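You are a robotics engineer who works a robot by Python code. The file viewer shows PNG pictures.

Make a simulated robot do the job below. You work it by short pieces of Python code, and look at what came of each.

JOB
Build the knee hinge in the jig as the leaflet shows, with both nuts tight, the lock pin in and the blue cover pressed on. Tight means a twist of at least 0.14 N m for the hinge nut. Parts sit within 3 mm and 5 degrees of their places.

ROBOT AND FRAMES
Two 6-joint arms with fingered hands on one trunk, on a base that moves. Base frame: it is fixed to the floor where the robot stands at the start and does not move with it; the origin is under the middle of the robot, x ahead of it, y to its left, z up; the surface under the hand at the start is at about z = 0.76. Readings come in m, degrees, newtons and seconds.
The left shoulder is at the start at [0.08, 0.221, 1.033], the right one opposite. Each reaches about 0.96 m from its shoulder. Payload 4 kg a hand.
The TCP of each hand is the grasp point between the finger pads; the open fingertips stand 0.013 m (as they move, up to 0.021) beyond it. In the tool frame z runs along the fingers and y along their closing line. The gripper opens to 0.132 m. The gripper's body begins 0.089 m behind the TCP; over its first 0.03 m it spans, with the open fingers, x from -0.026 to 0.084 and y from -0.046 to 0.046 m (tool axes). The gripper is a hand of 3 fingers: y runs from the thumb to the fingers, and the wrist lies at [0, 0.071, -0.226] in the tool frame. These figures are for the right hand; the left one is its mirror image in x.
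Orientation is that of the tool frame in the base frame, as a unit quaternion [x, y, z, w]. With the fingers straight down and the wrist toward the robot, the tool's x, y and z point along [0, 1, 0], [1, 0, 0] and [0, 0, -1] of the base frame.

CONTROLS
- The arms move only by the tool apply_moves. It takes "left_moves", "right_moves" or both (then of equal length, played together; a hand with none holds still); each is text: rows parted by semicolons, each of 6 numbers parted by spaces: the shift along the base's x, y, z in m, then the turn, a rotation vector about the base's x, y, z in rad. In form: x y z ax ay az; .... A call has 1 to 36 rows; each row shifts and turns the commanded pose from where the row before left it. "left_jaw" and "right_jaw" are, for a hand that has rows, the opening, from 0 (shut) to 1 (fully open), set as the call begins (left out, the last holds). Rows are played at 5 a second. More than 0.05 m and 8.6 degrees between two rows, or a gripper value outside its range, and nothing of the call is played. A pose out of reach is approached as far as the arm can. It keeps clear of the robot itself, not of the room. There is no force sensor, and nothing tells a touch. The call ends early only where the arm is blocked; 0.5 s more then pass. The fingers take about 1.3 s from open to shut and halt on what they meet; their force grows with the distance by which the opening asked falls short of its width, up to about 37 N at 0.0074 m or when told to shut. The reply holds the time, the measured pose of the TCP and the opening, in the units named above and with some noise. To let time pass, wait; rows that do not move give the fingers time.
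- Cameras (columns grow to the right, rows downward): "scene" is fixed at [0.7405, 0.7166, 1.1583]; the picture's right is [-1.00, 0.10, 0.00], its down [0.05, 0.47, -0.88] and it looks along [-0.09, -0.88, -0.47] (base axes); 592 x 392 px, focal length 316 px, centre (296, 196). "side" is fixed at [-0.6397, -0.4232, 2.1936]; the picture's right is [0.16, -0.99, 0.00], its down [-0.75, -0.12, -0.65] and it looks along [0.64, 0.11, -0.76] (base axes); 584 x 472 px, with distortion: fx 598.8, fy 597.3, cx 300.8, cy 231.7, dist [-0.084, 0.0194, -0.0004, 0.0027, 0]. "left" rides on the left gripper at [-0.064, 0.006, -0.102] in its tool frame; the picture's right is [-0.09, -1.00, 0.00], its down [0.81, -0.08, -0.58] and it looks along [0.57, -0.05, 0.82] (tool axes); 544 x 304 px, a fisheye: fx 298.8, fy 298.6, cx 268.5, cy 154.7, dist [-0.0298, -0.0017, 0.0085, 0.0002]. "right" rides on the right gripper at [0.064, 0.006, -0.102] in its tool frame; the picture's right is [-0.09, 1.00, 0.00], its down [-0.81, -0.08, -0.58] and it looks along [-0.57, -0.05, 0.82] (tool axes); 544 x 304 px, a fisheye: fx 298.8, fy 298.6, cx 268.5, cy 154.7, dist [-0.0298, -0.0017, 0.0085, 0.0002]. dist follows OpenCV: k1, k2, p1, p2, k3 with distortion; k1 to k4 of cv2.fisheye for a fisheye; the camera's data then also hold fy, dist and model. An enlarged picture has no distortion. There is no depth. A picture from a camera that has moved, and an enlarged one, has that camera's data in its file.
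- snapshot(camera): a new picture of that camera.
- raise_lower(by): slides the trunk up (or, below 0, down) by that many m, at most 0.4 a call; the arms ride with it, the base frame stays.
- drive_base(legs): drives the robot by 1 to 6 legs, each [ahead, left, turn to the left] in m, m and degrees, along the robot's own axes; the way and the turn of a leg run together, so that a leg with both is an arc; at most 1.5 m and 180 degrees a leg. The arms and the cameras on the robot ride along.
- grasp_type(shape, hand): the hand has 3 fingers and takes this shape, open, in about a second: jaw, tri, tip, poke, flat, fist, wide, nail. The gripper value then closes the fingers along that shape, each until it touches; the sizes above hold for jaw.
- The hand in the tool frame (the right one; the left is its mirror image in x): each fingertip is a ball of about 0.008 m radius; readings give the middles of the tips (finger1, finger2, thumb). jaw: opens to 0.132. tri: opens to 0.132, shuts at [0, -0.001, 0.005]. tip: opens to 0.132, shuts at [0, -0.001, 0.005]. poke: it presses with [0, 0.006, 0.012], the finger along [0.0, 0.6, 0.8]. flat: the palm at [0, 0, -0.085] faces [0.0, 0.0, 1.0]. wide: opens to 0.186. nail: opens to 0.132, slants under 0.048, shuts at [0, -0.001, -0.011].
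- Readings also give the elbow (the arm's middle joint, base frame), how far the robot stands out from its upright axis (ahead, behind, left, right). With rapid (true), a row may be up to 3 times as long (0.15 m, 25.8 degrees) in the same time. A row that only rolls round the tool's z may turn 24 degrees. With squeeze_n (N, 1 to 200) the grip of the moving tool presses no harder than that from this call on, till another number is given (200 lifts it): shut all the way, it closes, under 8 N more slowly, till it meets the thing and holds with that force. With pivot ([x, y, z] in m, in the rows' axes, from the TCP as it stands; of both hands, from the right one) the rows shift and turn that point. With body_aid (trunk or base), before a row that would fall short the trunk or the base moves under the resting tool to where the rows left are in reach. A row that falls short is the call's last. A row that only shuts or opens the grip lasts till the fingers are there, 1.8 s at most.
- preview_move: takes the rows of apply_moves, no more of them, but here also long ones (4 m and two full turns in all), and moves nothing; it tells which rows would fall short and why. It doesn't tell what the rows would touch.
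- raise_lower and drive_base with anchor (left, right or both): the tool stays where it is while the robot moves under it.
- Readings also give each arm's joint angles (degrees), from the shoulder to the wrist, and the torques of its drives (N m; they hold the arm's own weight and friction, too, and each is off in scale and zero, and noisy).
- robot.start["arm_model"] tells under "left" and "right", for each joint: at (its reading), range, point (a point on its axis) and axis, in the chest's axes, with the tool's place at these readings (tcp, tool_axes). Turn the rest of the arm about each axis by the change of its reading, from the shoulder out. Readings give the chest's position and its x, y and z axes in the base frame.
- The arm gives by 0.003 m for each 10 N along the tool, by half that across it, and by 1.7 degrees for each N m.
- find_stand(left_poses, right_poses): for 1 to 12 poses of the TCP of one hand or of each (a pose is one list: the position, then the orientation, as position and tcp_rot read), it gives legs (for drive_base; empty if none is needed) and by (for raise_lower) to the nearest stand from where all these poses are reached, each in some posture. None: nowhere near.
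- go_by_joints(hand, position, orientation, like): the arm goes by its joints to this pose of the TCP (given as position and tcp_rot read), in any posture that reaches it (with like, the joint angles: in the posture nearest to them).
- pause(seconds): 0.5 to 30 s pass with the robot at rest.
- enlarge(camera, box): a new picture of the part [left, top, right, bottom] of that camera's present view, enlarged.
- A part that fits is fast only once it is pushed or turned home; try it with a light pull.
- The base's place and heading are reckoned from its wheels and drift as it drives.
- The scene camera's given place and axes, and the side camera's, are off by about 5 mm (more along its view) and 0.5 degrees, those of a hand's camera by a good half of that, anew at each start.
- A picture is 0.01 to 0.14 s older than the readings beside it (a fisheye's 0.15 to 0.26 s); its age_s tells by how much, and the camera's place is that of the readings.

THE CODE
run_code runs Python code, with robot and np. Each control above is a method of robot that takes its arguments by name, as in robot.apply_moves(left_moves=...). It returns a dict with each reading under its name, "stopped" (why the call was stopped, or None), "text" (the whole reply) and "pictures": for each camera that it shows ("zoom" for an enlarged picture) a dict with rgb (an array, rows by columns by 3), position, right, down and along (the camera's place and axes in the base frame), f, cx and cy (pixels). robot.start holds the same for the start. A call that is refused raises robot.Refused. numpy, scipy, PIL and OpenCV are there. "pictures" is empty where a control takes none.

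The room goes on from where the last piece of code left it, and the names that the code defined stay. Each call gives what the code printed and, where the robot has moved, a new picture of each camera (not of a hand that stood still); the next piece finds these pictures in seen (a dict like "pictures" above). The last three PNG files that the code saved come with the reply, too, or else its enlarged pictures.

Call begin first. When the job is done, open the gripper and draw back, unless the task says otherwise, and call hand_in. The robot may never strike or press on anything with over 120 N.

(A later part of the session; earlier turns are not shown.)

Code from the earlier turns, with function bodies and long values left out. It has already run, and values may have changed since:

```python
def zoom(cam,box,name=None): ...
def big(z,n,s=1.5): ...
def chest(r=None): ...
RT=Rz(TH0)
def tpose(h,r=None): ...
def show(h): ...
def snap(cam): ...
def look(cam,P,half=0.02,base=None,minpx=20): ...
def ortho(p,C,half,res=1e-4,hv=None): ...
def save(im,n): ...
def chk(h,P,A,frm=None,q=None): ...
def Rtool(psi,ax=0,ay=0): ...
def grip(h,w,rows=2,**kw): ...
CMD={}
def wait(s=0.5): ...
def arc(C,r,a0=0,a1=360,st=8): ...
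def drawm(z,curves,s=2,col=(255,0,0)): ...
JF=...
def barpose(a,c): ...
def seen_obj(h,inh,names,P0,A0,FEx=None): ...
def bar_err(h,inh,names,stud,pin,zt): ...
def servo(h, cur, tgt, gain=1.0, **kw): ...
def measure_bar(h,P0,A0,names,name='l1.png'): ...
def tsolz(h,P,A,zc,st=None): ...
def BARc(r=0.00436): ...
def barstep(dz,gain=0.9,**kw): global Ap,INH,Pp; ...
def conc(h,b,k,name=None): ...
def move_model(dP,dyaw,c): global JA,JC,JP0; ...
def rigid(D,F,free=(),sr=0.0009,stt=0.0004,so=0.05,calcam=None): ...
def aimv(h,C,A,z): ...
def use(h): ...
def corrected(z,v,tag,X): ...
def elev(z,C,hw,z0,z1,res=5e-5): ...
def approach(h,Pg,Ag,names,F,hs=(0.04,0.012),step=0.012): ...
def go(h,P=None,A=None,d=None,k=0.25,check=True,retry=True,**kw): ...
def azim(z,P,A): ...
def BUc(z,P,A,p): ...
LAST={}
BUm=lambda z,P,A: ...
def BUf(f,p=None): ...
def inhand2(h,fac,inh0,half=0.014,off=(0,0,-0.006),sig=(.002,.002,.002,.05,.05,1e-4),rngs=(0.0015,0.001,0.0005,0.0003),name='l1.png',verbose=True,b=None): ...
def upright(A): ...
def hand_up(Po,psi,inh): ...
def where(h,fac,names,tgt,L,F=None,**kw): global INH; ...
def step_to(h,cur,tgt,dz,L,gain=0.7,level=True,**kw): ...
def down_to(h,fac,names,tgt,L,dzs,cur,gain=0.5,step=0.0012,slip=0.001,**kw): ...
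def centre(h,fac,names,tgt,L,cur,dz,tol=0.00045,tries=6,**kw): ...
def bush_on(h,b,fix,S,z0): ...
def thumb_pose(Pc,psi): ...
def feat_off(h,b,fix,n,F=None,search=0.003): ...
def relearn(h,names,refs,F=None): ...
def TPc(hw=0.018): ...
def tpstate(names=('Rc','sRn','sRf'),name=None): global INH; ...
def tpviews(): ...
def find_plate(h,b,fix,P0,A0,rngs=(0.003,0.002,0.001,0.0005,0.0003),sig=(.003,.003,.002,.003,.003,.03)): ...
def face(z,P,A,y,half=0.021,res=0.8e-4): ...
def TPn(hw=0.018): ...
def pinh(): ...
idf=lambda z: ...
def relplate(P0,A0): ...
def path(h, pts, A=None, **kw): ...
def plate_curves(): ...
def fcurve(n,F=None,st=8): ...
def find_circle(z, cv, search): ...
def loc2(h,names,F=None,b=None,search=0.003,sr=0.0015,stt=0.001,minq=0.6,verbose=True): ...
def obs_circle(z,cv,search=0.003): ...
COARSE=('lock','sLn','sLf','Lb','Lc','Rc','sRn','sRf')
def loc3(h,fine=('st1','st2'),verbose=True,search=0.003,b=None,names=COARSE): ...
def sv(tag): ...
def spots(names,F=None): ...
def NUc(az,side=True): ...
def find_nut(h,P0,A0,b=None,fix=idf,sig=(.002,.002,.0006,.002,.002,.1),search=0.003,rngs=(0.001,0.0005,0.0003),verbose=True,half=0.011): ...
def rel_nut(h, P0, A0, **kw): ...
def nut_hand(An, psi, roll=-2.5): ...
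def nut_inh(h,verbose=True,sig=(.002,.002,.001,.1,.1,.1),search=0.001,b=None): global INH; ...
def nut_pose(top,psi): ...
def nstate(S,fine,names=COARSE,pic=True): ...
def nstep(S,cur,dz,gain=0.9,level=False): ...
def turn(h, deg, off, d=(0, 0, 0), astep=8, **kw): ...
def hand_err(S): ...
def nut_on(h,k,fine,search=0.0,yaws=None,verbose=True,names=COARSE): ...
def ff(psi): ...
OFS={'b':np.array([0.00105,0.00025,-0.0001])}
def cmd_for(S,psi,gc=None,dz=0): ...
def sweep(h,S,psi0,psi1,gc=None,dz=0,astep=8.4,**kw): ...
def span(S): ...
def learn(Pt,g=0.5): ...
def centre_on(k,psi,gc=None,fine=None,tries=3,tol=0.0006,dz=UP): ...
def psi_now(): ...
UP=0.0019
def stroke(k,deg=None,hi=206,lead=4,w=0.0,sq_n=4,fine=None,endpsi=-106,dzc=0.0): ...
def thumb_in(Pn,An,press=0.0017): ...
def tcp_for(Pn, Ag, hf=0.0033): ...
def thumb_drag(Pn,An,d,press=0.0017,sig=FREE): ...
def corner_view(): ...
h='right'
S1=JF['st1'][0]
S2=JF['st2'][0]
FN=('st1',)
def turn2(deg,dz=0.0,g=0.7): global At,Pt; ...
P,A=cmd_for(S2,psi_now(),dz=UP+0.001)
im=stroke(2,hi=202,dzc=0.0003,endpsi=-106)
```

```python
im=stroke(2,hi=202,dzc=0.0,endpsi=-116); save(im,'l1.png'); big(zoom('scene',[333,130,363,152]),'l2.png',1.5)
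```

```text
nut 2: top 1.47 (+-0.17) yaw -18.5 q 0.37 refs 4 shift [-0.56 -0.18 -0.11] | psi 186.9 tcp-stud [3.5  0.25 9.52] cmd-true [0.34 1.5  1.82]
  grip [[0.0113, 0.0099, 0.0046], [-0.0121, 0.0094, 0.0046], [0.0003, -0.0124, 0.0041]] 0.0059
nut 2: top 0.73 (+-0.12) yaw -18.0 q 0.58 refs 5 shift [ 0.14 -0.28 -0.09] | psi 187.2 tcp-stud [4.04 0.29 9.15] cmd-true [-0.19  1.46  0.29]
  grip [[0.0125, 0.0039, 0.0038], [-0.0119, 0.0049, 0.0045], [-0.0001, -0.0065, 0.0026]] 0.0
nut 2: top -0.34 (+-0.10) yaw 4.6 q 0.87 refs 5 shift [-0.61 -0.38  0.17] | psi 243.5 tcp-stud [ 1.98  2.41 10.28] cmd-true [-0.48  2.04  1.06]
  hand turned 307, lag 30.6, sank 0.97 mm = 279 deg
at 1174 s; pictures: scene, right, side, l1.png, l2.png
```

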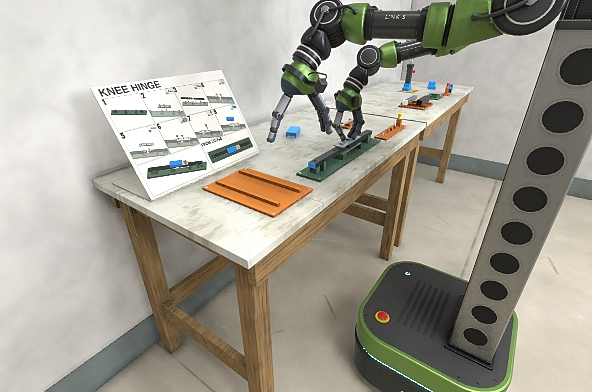

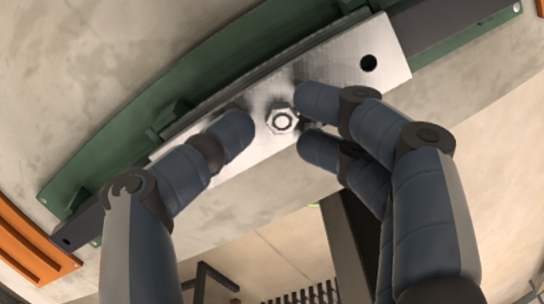

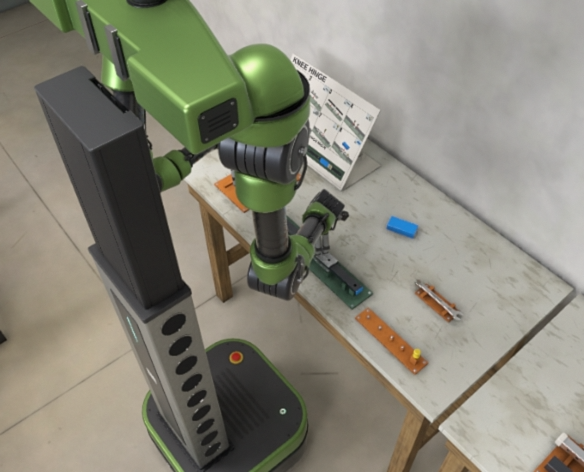

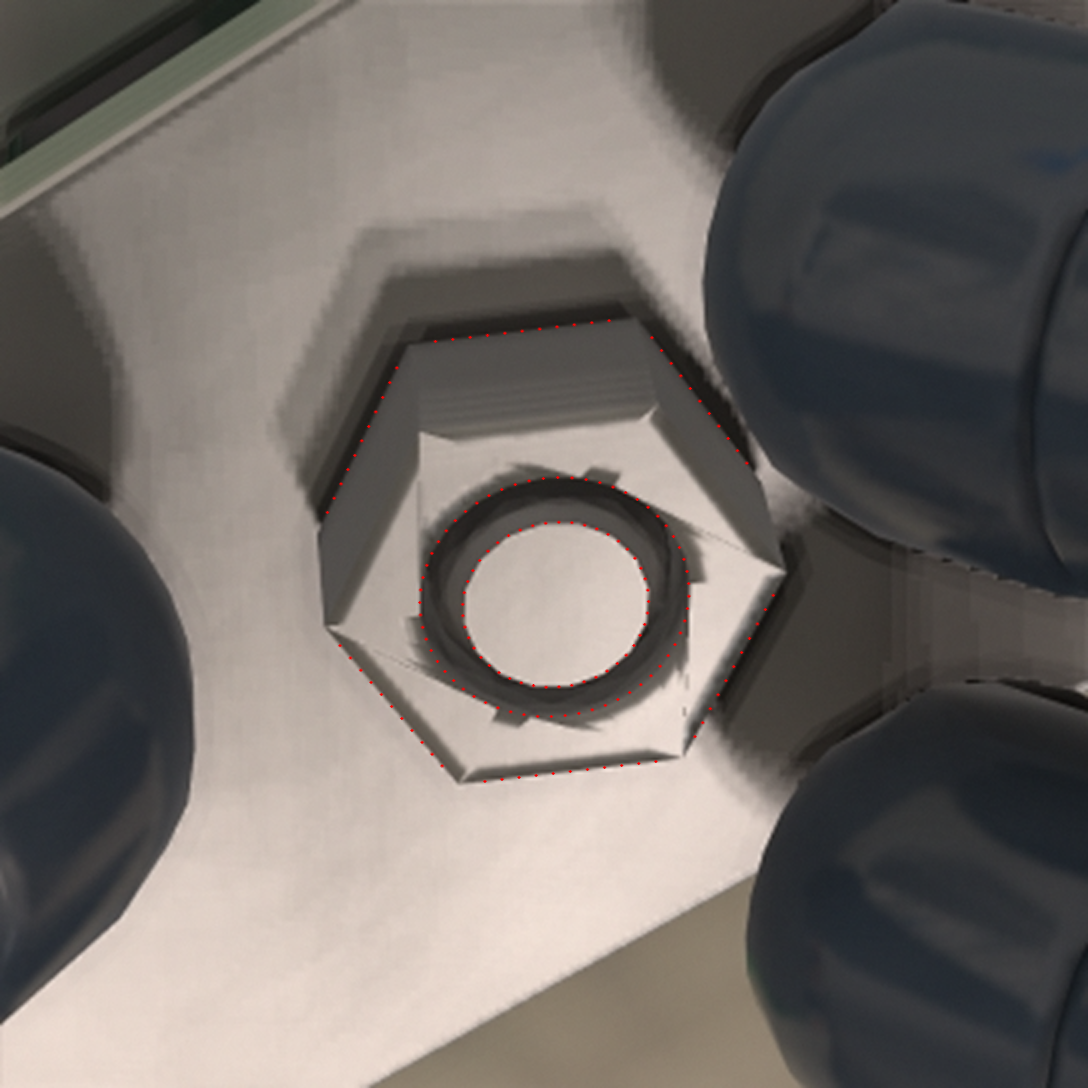

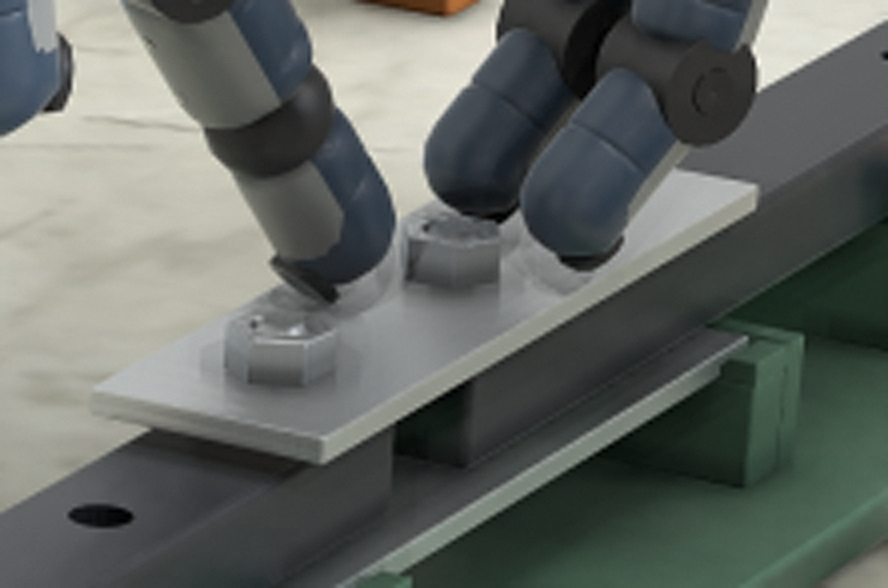

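```python
P,A=CMD[h]; go(h,P+[0,0,0.012],A,k=0,n=2,check=False,jaw=0.06/0.132,hold=2)
P,A=CMD[h]; Pv=np.array([0.559,0.068,0.85]); Av=Rtool(170,0,12)
turn(h,170-psi_now(),(0,0,0)); 
print(chk(h,Pv,Av)); go(h,Pv,Av,k=0); wait()
b,fix=loc3(h,fine=('st1','st2'),names=tuple(n for n in COARSE if n!='lock'))
L=JF['lock'][0]; print('cam',fix(b)['position'],L)
z=fix(look(h,L,0.008,b)); save(drawm(z,[arc(L,0.00425),arc(JF['Rb'][0],0.00425),arc(JF['hole'][0],0.00425)]),'l1.png'); print(JF)
```

```text
(np.float64(49.0), array([ -43.7,    3.2,    0. ,   73.9,  -42.2,  -66. , -116.1]), np.float64(1.182))
loc ['Lb', 'st1', 'st2'] {'st1': 1.0, 'st2': 1.0} rot [-0.05  0.    0.11] t [1.1  0.51 0.43] res [0.02 0.02 0.01]
cam [0.5485 0.0287 0.9649] [0.5464 0.0277 0.8092]
{'st1': (array([0.5452, 0.1252, 0.8168]), 0.003, 0), 'st2': (array([0.5462, 0.0751, 0.8169]), 0.003, 0), 'hole': (array([0.547 , 0.028 , 0.7863]), 0.0043, 1), 'pinL': (array([0.5424, 0.2834, 0.7959]), 0.0021, 0), 'pinR': (array([ 0.5486, -0.0829,  0.7959]), 0.0021, 0), 'sLn': (array([0.5078, 0.3123, 0.7663]), 0.0039, -1), 'sLf': (array([0.5761, 0.3135, 0.7664]), 0.0039, -1), 'sRn': (array([ 0.515 , -0.1129,  0.7665]), 0.0039, -1), 'sRf': (array([ 0.5833, -0.1119,  0.7664]), 0.0039, -1), 'Rb': (array([0.5476, 0.028 , 0.8023]), 0.00428, 1), 'Rc': (array([ 0.5489, -0.0832,  0.8023]), 0.00428, 1), 'Lb': (array([0.5452, 0.1717, 0.8022]), 0.00428, 1), 'Lc': (array([0.5426, 0.2831, 0.8023]), 0.00428, 1), 'lock': (array([0.5464, 0.0277, 0.8092]), 0.0043, 1)}
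at 1185 s; pictures: scene, right, side, l1.png
```

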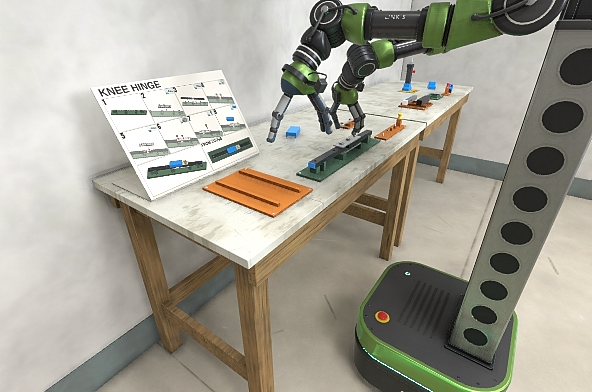

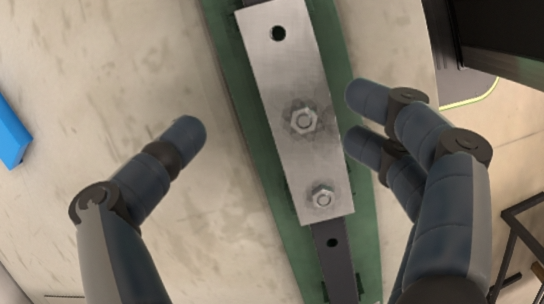

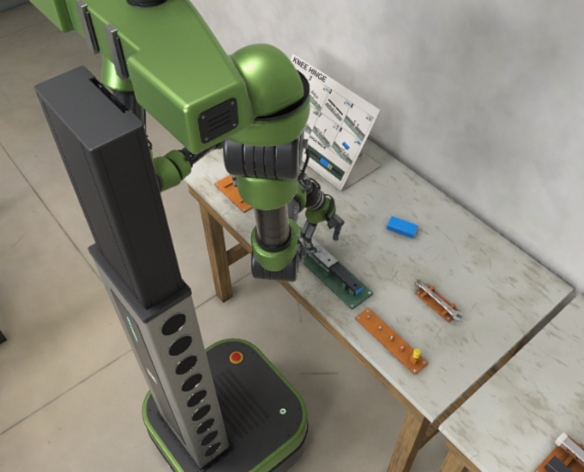

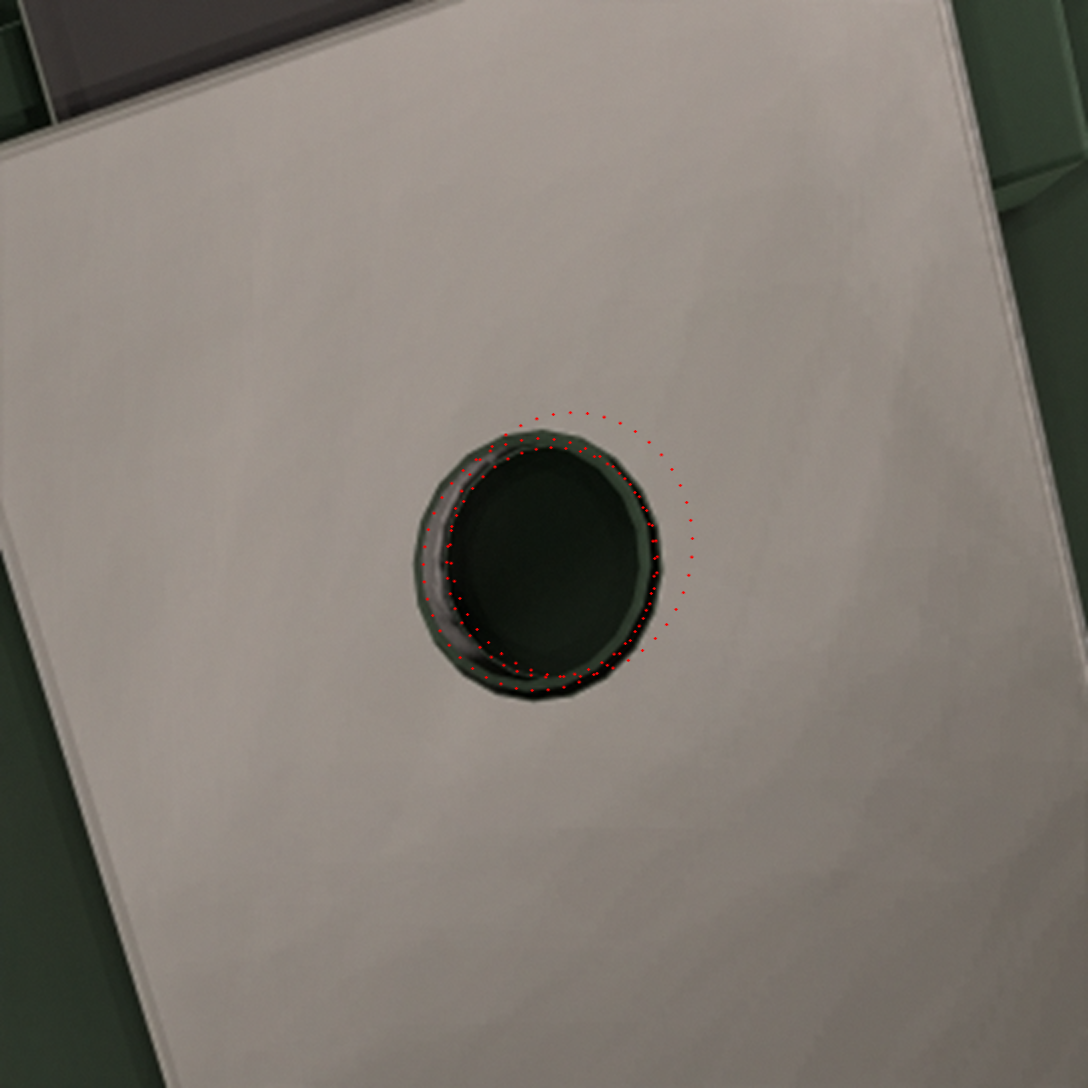

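```python
def avg_look(h,C,half,n=4):
    b=snap(h); zs=[look(h,C,half,b,minpx=12) for i in range(n)]; z=dict(zs[0]); z['rgb']=np.mean([q['rgb'] for q in zs],0); return z
z=fix(avg_look(h,L+[0.001,0,0],0.005))
g=(255*(np.clip(z['rgb'],0,255)/140)**0.5).clip(0,255).astype(np.uint8); zz=dict(z); zz['rgb']=g
o=ortho(zz,L+[0.001,0,0],0.006,res=0.000012); save(o,'l1.png')
z8=dict(z); z8['rgb']=z['rgb'].astype(np.uint8)
d,q=obs_circle(z8,arc(L,0.0043),0.002); print('plate hole',(L+d)*1e3,q)
```

```text
plate hole [547.7181  28.0499 809.2222] 1.0
at 1185 s; pictures: l1.png
```

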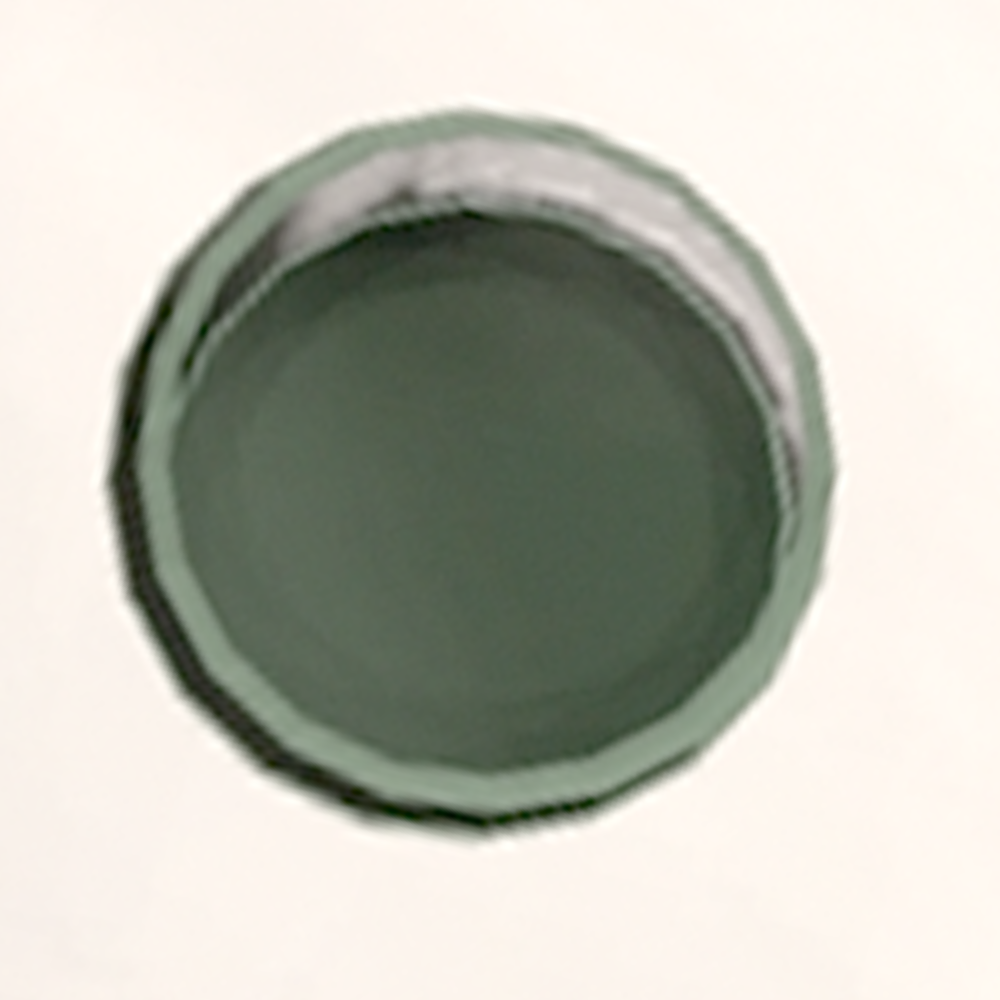

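```python
JF['lock']=(L+d,0.00435,1); JF['Rb']=(np.array([0.5478,0.0278,0.8023]),0.00428,1); JF['hole']=(np.array([0.5471,0.0278,0.7863]),0.0043,1)
print(chest()); print(RT.T@chest()[0])
P0,A0=tpose(h)
for ps in [-90,-45,0,45,90,135,170,200]:
    out=[]
    for P in ([0.70,-0.26,0.86],[0.70,-0.26,0.78],[0.65,-0.26,0.86]):
        A=Rtool(ps); 
        c1=chk(h,[0.55,0.0,0.84],Rtool(min(170,ps+100) if ps<70 else ps)); c2=chk(h,[0.55,0.0,0.84],A,frm=(np.array([0.55,0,0.84]),Rtool(min(170,ps+100) if ps<70 else ps)),q=c1[1]); c=chk(h,P,A,frm=(np.array([0.55,0,0.84]),A),q=c2[1]); out.append((c[0],c[1].round(0).tolist()))
    print(ps,out)
big(zoom('side',[400,265,480,335]),'l1.png',1.2)
```

```text
(array([ 0.1599, -0.0342,  1.5558]), array([[ 0.7613,  0.6484,  0.0013],
       [-0.6484,  0.7613, -0.0004],
       [-0.0013, -0.0006,  1.    ]]))
[0.1431 0.0791 1.5558]
-90 [(np.float64(26.4), [22.0, 28.0, 0.0, 42.0, 37.0, -87.0, 60.0]), (-99, [20.0, 41.0, 0.0, 1.0, 42.0, -65.0, 45.0]), (np.float64(21.7), [25.0, 17.0, 0.0, 58.0, 36.0, -93.0, 62.0])]
-45 [(-99, [18.0, 49.0, 0.0, 1.0, 17.0, -87.0, 21.0]), (-99, [13.0, 25.0, 0.0, 37.0, 20.0, -97.0, 29.0]), (np.float64(6.3), [20.0, 26.0, 0.0, 45.0, 17.0, -107.0, 25.0])]
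0 [(-99, [13.0, 33.0, 0.0, 35.0, -8.0, -108.0, -12.0]), (-99, [3.0, 37.0, 0.0, 12.0, -2.0, -89.0, -2.0]), (np.float64(0.1), [14.0, 27.0, 0.0, 42.0, -9.0, -109.0, -13.0])]
45 [(np.float64(3.4), [8.0, 33.0, 0.0, 32.0, -31.0, -92.0, -46.0]), (-99, [1.0, 38.0, 0.0, 9.0, -28.0, -79.0, -32.0]), (np.float64(3.1), [9.0, 20.0, 0.0, 54.0, -31.0, -99.0, -51.0])]
90 [(np.float64(18.8), [6.0, 20.0, 0.0, 54.0, -42.0, -74.0, -84.0]), (-99, [6.0, 34.0, 0.0, 15.0, -49.0, -56.0, -65.0]), (np.float64(18.8), [7.0, 10.0, 0.0, 68.0, -41.0, -77.0, -87.0])]
135 [(np.float64(42.5), [10.0, 11.0, 0.0, 67.0, -30.0, -48.0, -130.0]), (np.float64(37.4), [10.0, 19.0, 0.0, 39.0, -44.0, -33.0, -112.0]), (np.float64(39.8), [11.0, 2.0, 0.0, 77.0, -29.0, -49.0, -132.0])]
170 [(np.float64(-15.4), [15.0, 9.0, 0.0, 70.0, 5.0, -39.0, -187.0]), (np.float64(-19.7), [15.0, 16.0, 0.0, 44.0, 9.0, -21.0, -192.0]), (np.float64(-18.1), [17.0, 1.0, 0.0, 79.0, 7.0, -40.0, -190.0])]
200 [(np.float64(-62.4), [20.0, 11.0, 0.0, 66.0, 32.0, -50.0, -234.0]), (np.float64(-80.6), [20.0, 20.0, 0.0, 38.0, 46.0, -34.0, -253.0]), (np.float64(-63.6), [22.0, 3.0, 0.0, 76.0, 33.0, -52.0, -236.0])]
at 1185 s; pictures: l1.png
```

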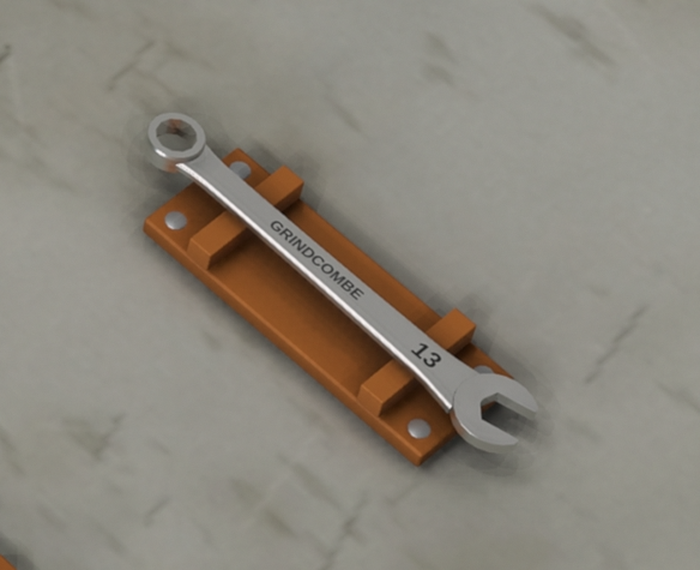

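```python
P,A=cmd_for(S2,170,dz=0.012); go(h,P,A,k=0,check=False,jaw=0.018/0.132); 
P,A=cmd_for(S2,170,dz=UP+0.001); go(h,P,A,k=0,n=2,check=False); wait()
centre_on(2,170,dz=UP+0.001)
im=stroke(2,deg=150,hi=202,dzc=0.0); save(im,'l1.png'); big(zoom('scene',[333,130,363,152]),'l2.png',1.5)
```

```text
nut 2: top -0.35 (+-0.10) yaw 4.7 q 1.00 refs 6 shift [-0.02 -0.06 -0.03] | psi 169.8 tcp-stud [ 3.93 -1.34 11.17] cmd-true [0.   1.92 1.17]
nut 2: top -0.34 (+-0.10) yaw 4.7 q 1.00 refs 6 shift [-0.02 -0.07 -0.03] | psi 169.8 tcp-stud [ 3.48 -0.67 10.58] cmd-true [0.05 1.77 1.76]
nut 2: top -0.36 (+-0.10) yaw 4.7 q 0.99 refs 4 shift [-0.03 -0.08 -0.01] | psi 150.5 tcp-stud [ 2.54 -1.24 10.24] cmd-true [0.68 1.09 1.1 ]
  grip [[0.0116, 0.0073, 0.0065], [-0.0117, 0.0066, 0.0048], [-0.0001, -0.0092, 0.0043]] 0.0001
nut 2: top -0.25 (+-0.13) yaw 4.2 q 0.44 refs 1 shift [ 0.17 -0.13 -0.06] | psi 150.3 tcp-stud [ 2.66 -1.64  9.28] cmd-true [0.55 1.49 0.17]
  grip [[0.0122, 0.0039, 0.0049], [-0.0118, 0.0059, 0.0054], [-0.0001, -0.0059, 0.0032]] 0.0001
nut 2: top -0.76 (+-0.10) yaw 3.3 q 0.97 refs 5 shift [-0.17 -0.01 -0.  ] | psi 0.2 tcp-stud [-4.09  0.89  9.82] cmd-true [ 0.1  -0.01  1.52]
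  hand turned 154, lag 32.5, sank 0.41 mm = 118 deg
at 1201 s; pictures: scene, right, side, l1.png, l2.png
```

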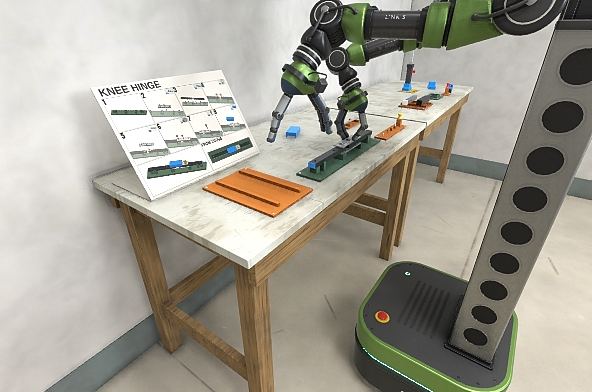

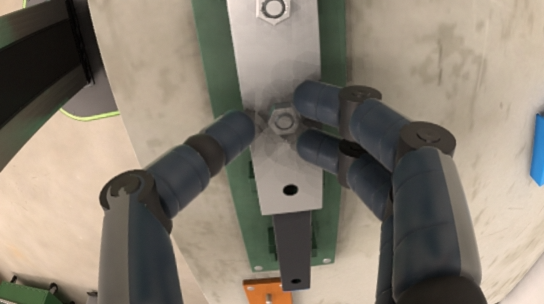

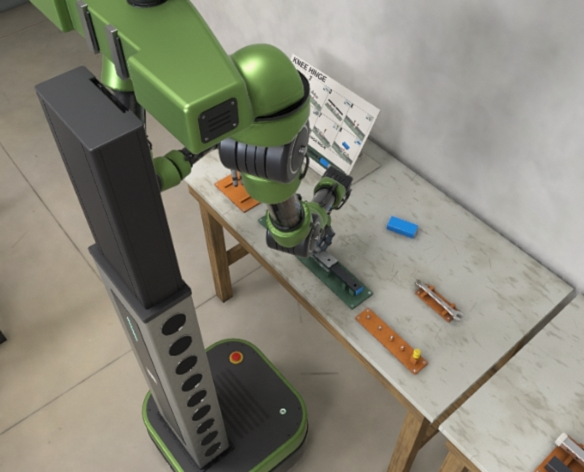

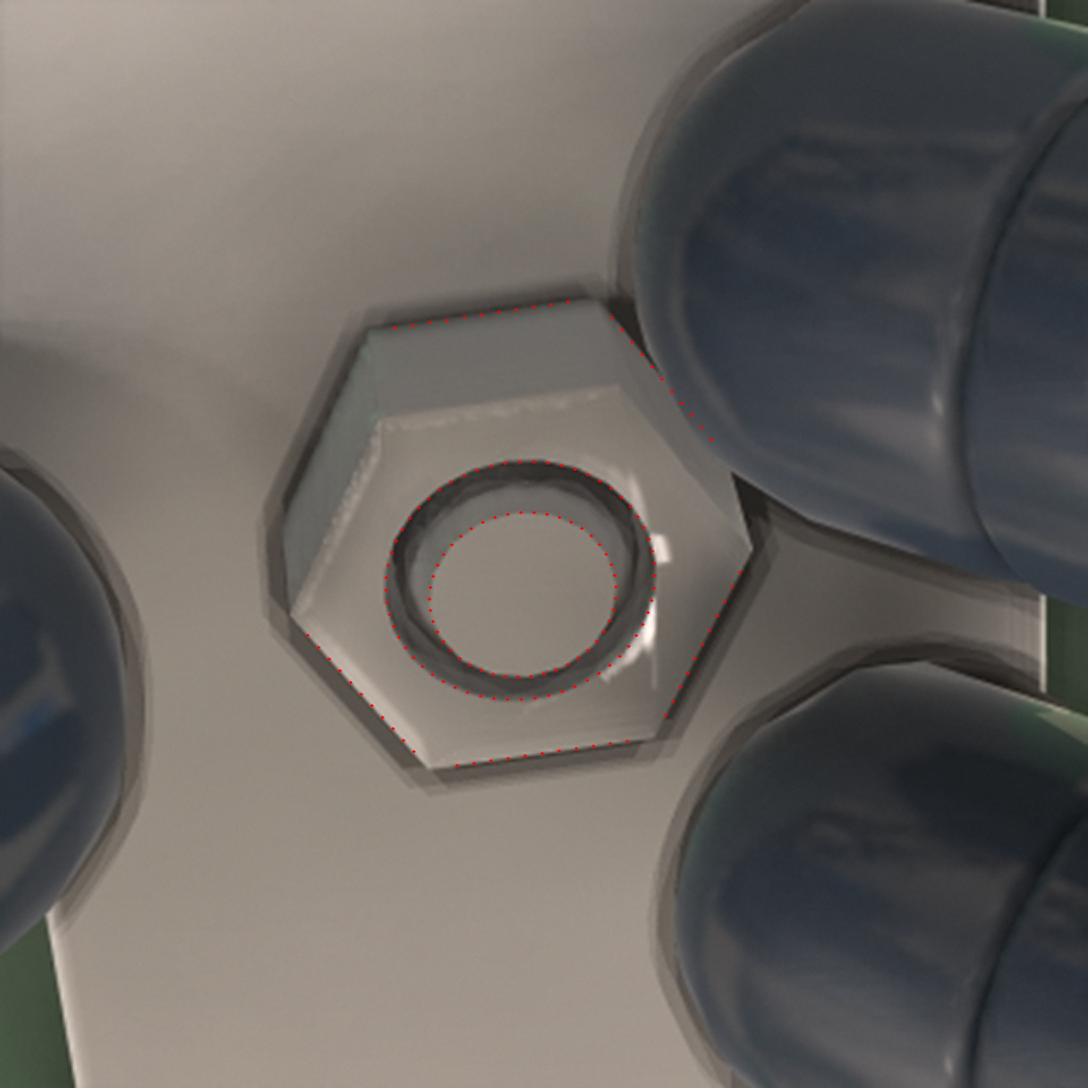

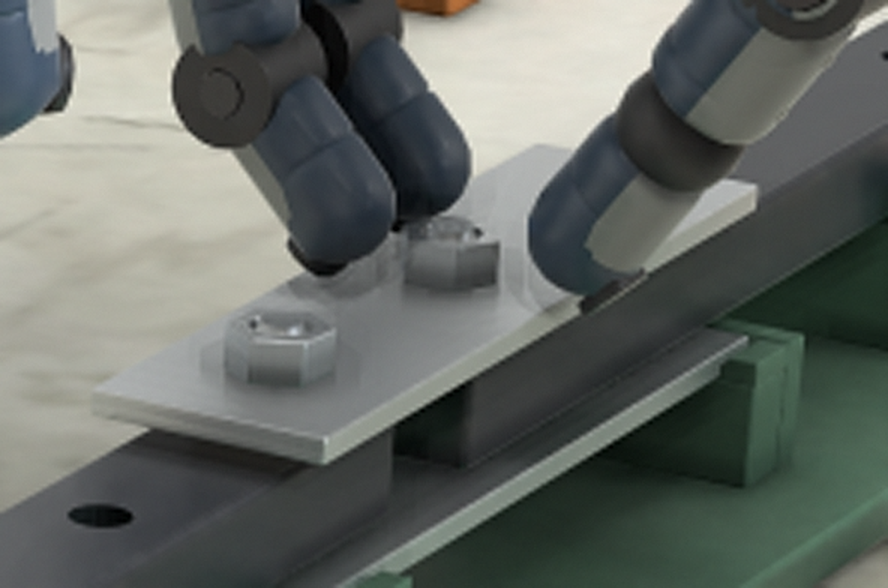

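```python
im=stroke(2,deg=150,hi=202,dzc=-0.0004); save(im,'l1.png'); big(zoom('scene',[333,130,363,152]),'l2.png',1.5)
```

```text
nut 2: top -0.76 (+-0.10) yaw 3.1 q 1.00 refs 4 shift [ 0.01 -0.13 -0.  ] | psi 148.7 tcp-stud [ 2.53 -1.2  10.25] cmd-true [0.65 0.96 1.09]
  grip [[0.0114, 0.0081, 0.0052], [-0.0121, 0.0059, 0.0043], [0.0, -0.0081, 0.003]] 0.0005
nut 2: top -0.65 (+-0.13) yaw 3.3 q 0.41 refs 1 shift [ 0.29 -0.35  0.04] | psi 148.6 tcp-stud [ 2.93 -1.52  9.26] cmd-true [ 0.24  1.28 -0.22]
  grip [[0.0115, 0.0042, 0.0045], [-0.0121, 0.0059, 0.0043], [-0.0004, -0.0078, 0.0018]] 0.0006
nut 2: top -1.09 (+-0.10) yaw 14.7 q 0.84 refs 4 shift [ 0.62 -0.4   0.16] | psi 358.7 tcp-stud [-3.86  0.52  9.73] cmd-true [-0.14  0.46  1.61]
  hand turned 154, lag 45.5, sank 0.34 mm = 98 deg
at 1216 s; pictures: scene, side, l1.png, l2.png
```

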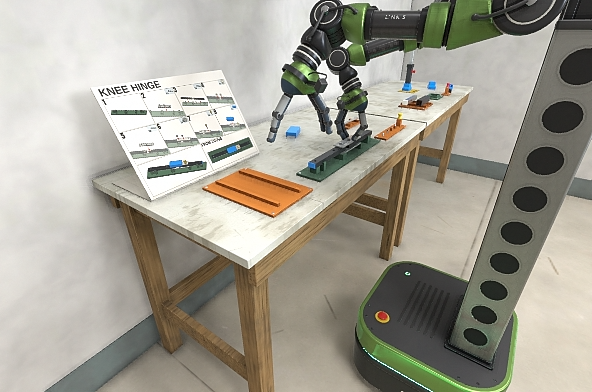

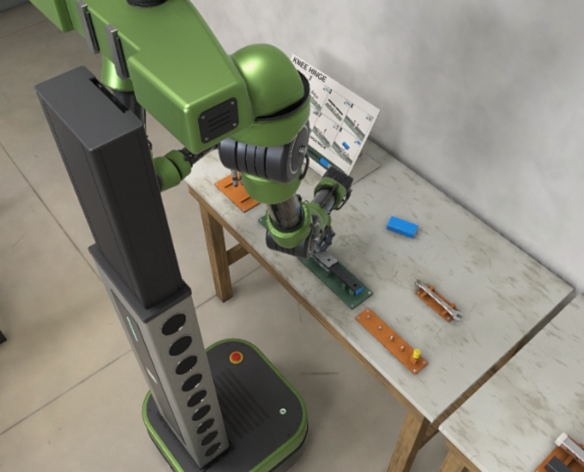

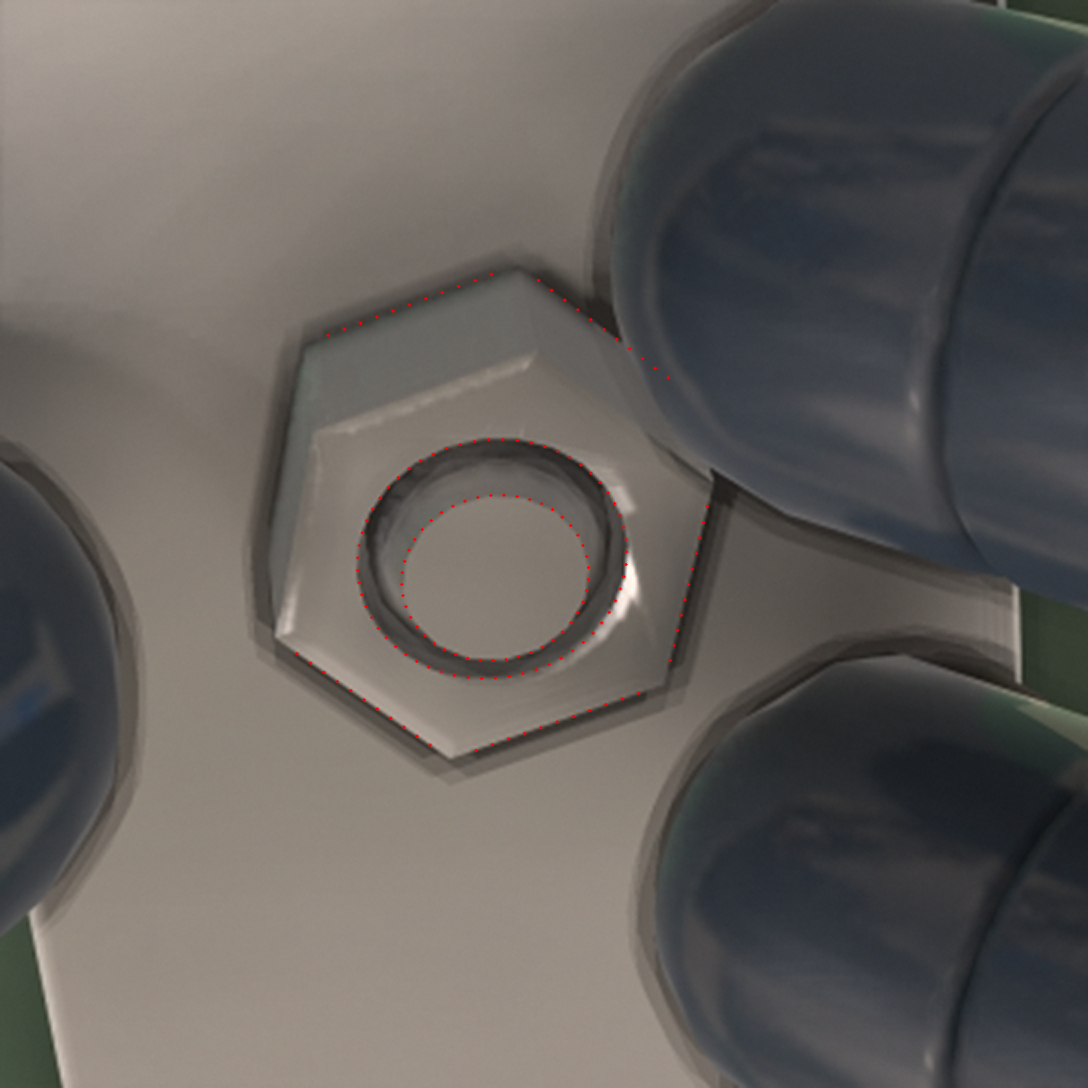

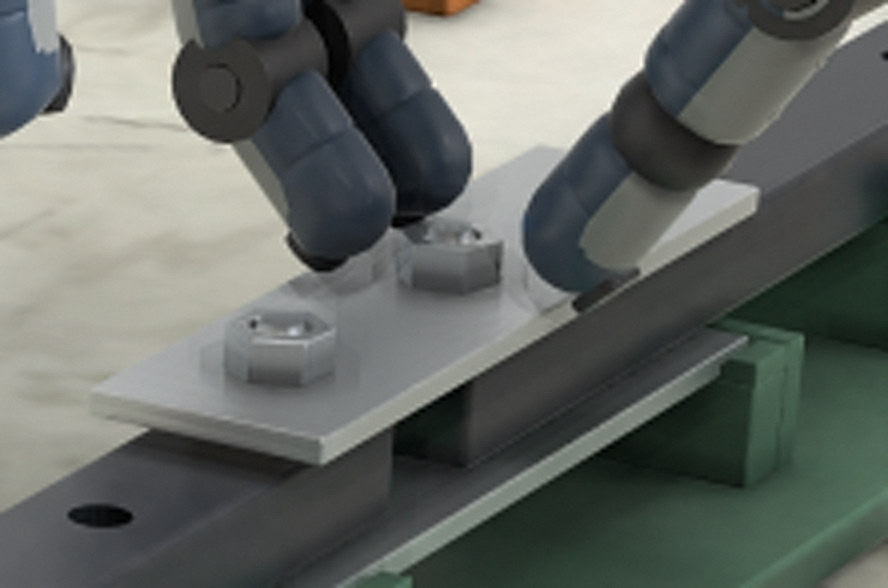

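```python
P,A=CMD[h]; go(h,P+[0,0,0.006],A,k=0,n=1,check=False)
sweep(h,S2,psi_now(),150,dz=UP+0.006)
P,A=cmd_for(S1,150,dz=UP+0.006); go(h,P,A,k=0,check=False); P,A=cmd_for(S1,150,dz=UP+0.001); go(h,P,A,k=0,n=1,check=False); wait()
FN=('st2',); centre_on(1,150,dz=UP+0.001)
im=stroke(1,deg=190,hi=202,dzc=-0.0002); save(im,'l1.png'); big(zoom('scene',[333,130,363,152]),'l2.png',1.5)
```

```text
nut 1: top -0.70 (+-0.10) yaw 25.0 q 0.99 refs 1 shift [-0.76 -0.17  0.2 ] | psi 149.4 tcp-stud [ 2.93 -1.48 11.86] cmd-true [0.27 1.29 0.49]
nut 1: top -0.72 (+-0.10) yaw 25.4 q 0.98 refs 5 shift [-0.   -0.04 -0.06] | psi 170.6 tcp-stud [ 3.49  0.02 10.24] cmd-true [0.05 1.16 1.11]
  grip [[0.0124, 0.0087, 0.0054], [-0.012, 0.0065, 0.0052], [-0.0001, -0.0141, 0.0048]] 0.0054
nut 1: top -0.73 (+-0.12) yaw 25.3 q 0.64 refs 5 shift [ 0.   -0.04 -0.08] | psi 170.7 tcp-stud [ 3.51 -0.24  8.46] cmd-true [0.02 1.41 0.79]
  grip [[0.0119, 0.0026, 0.0042], [-0.012, 0.0065, 0.0052], [0.0006, -0.0088, 0.003]] 0.0012
nut 1: top -1.13 (+-0.11) yaw 16.8 q 0.82 refs 5 shift [ 0.03 -0.27 -0.  ] | psi 340.6 tcp-stud [-3.24  1.66  9.08] cmd-true [-0.67  0.54  2.27]
  hand turned 194, lag 5.8, sank 0.43 mm = 122 deg
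at 1236 s; pictures: scene, right, side, l1.png, l2.png
```

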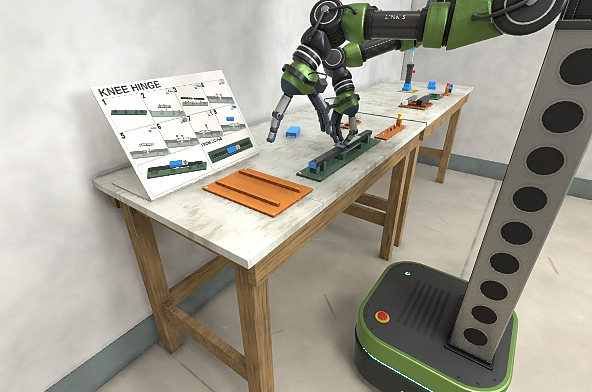

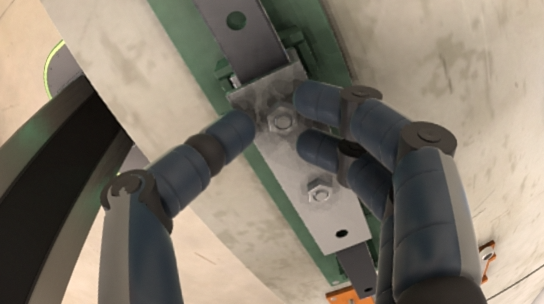

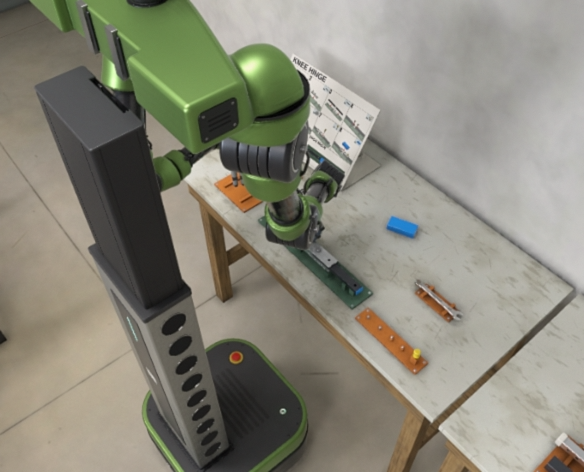

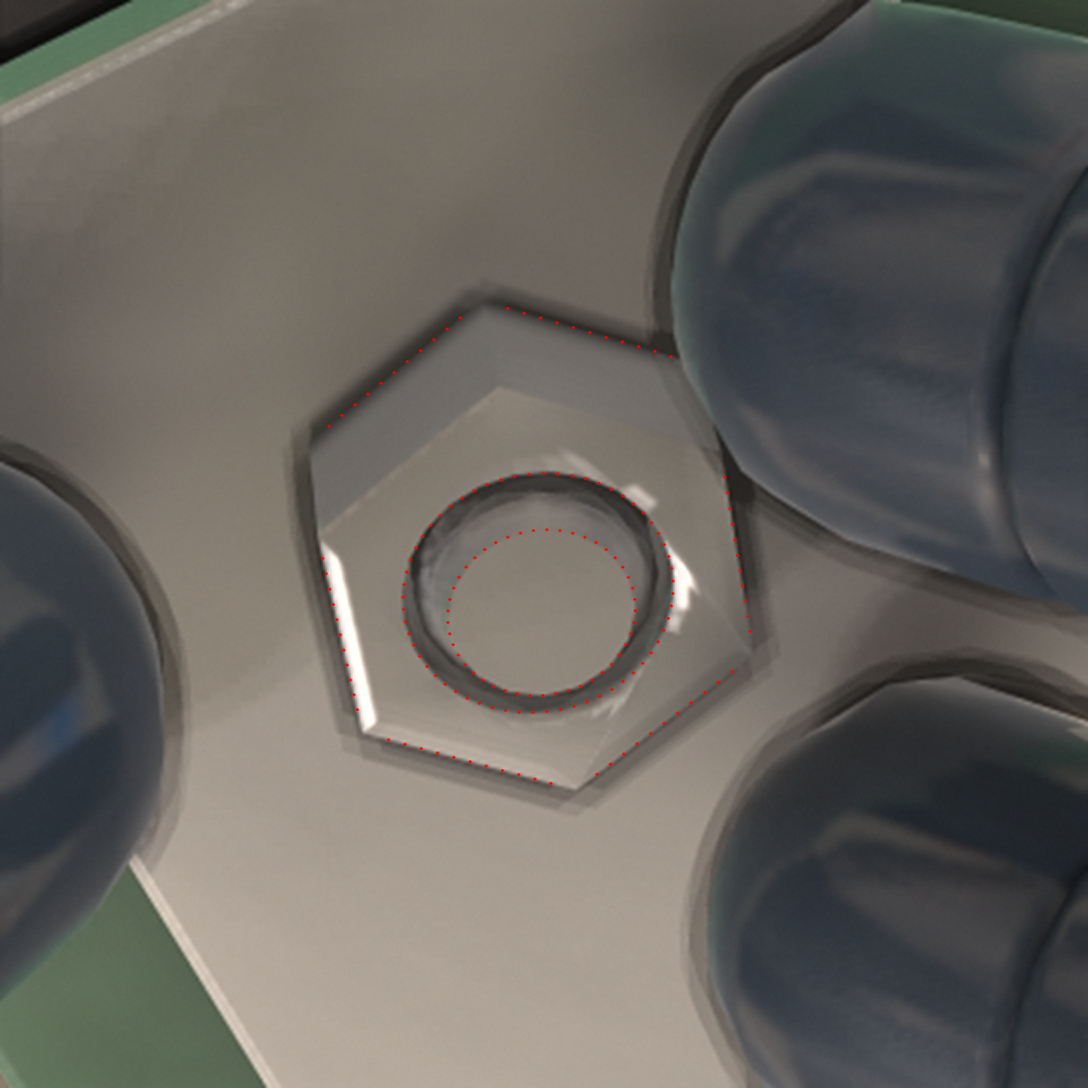

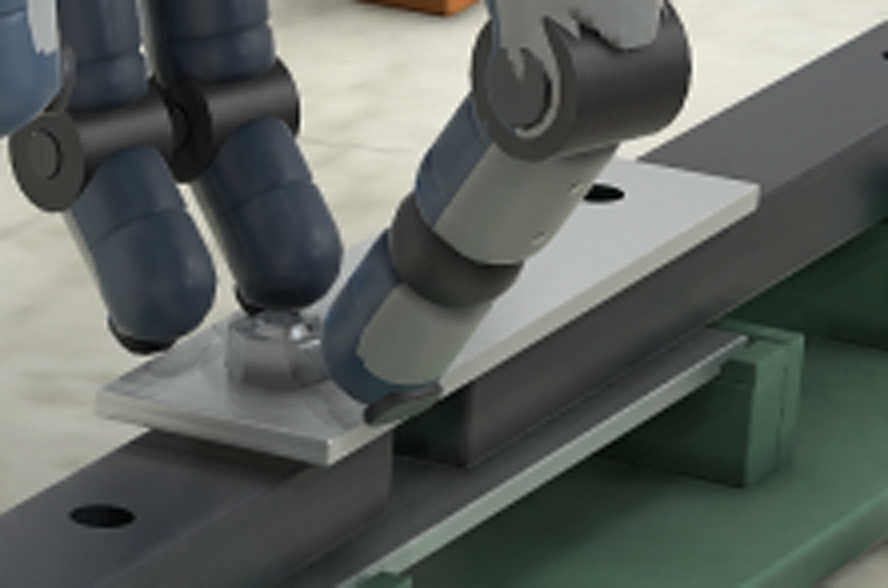

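```python
P,A=CMD[h]; go(h,P+[0,0,0.012],A,k=0,n=2,check=False,jaw=0.06/0.132,hold=2)
turn(h,170-psi_now(),(0,0,0)); 
Pv=np.array([0.558,0.0675,0.85])
go(h,Pv,Av,k=0); wait()
def lock_view(name='l1.png'):
    b,fix=loc3(h,fine=('st1','st2'),names=tuple(n for n in COARSE if n!='lock'))
    C=np.array([0.5472,0.0278,0.8092]); z=fix(avg_look(h,C,0.005)); print('cam',fix(b)['position'])
    zz=dict(z); zz['rgb']=(255*(np.clip(z['rgb'],0,255)/140)**0.5).clip(0,255).astype(np.uint8)
    save(ortho(zz,C,0.006,res=0.000012),name); z8=dict(z); z8['rgb']=z['rgb'].astype(np.uint8)
    d,q=obs_circle(z8,arc(C,0.00435),0.002); print('plate hole',(C+d)*1e3,q); return C+d
Lh=lock_view()
```

```text
loc ['Lb', 'st1'] {'st1': 1.0, 'st2': 0.29} rot [-0.08 -0.03 -0.08] t [ 0.6   2.24 -2.66] res [0.02 0.02]
cam [0.5476 0.0303 0.9617]
plate hole [547.239   29.2209 809.2   ] 1.0
at 1244 s; pictures: scene, right, side, l1.png
```

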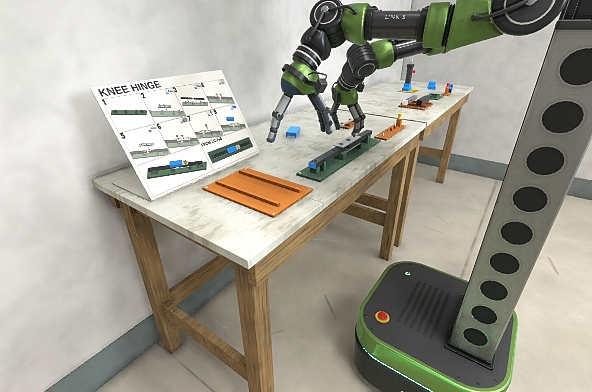

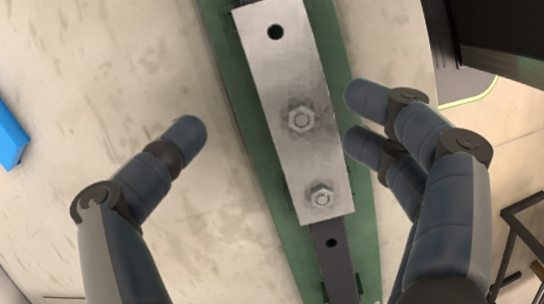

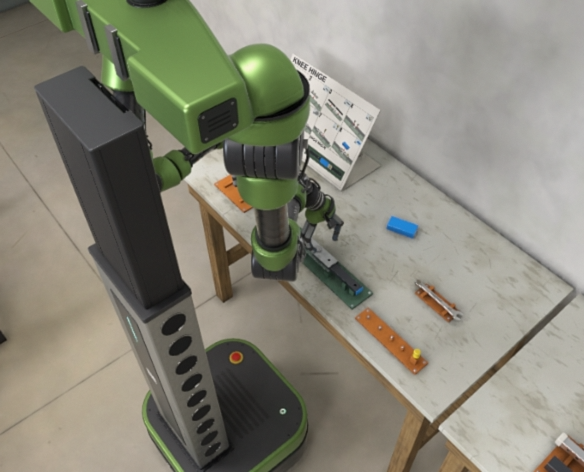

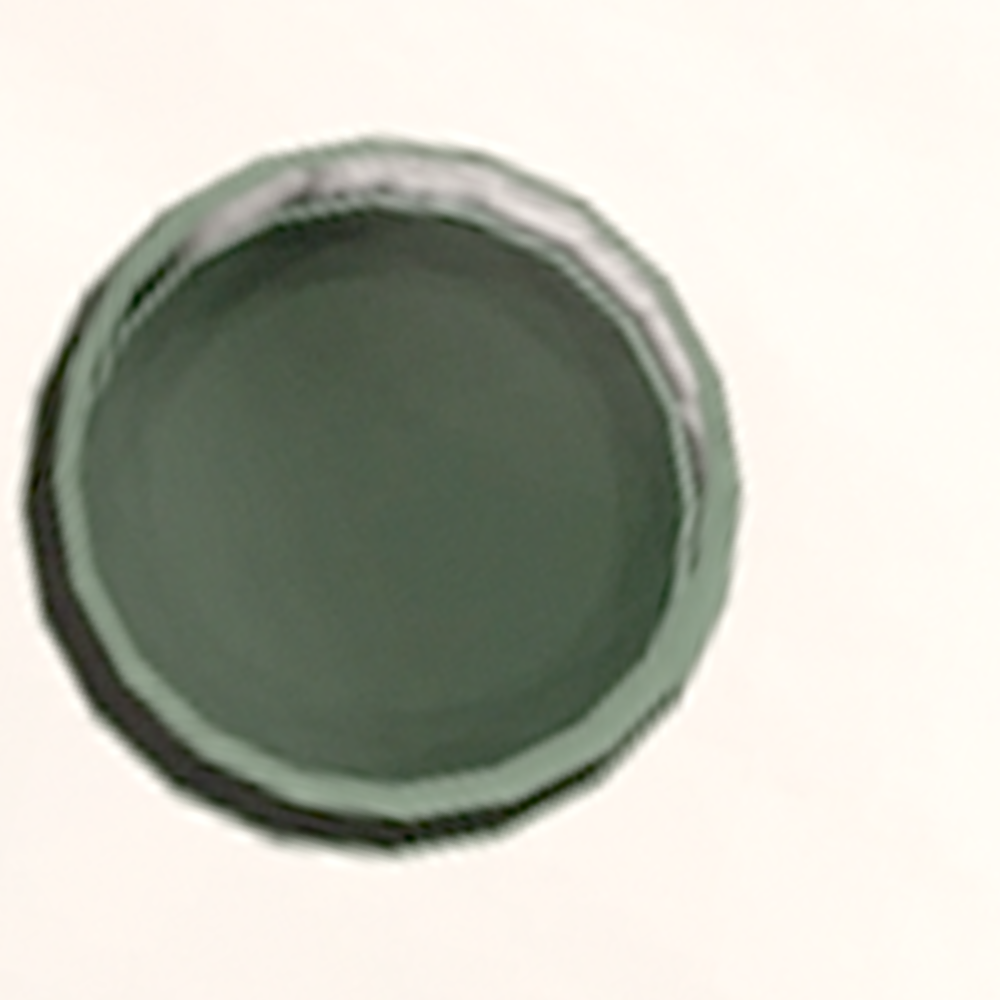

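```python
JF['lock']=(np.array([0.5474,0.0279,0.8092]),0.00435,1)
go(h,[0.57,0.03,0.842],Rtool(170),k=0)
turn(h,-260,(0,0,0))
print(chk(h,[0.69,-0.26,0.86],Rtool(-90)))
go(h,[0.60,-0.05,0.865],Rtool(-90),k=0); go(h,[0.68,-0.26,0.86],Rtool(-90),k=0); wait(); show(h)
V1=snap(h); big(zoom(h,[100,0,444,200]),'l1.png',1)
```

```text
(np.float64(25.8), array([ 22.8,  25.1,   0. ,  45.7,  36.5, -88.8,  61.1]), np.float64(1.182))
right P [ 0.6786 -0.2614  0.8591] psi 269.42 z-axis [-0.0056 -0.0021 -1.    ] w 0.059 q [23.3, 22.2, 0.0, 50.8, 36.3, -90.4, 62.4] t 1256.1
at 1256 s; pictures: scene, right, side, l1.png
```

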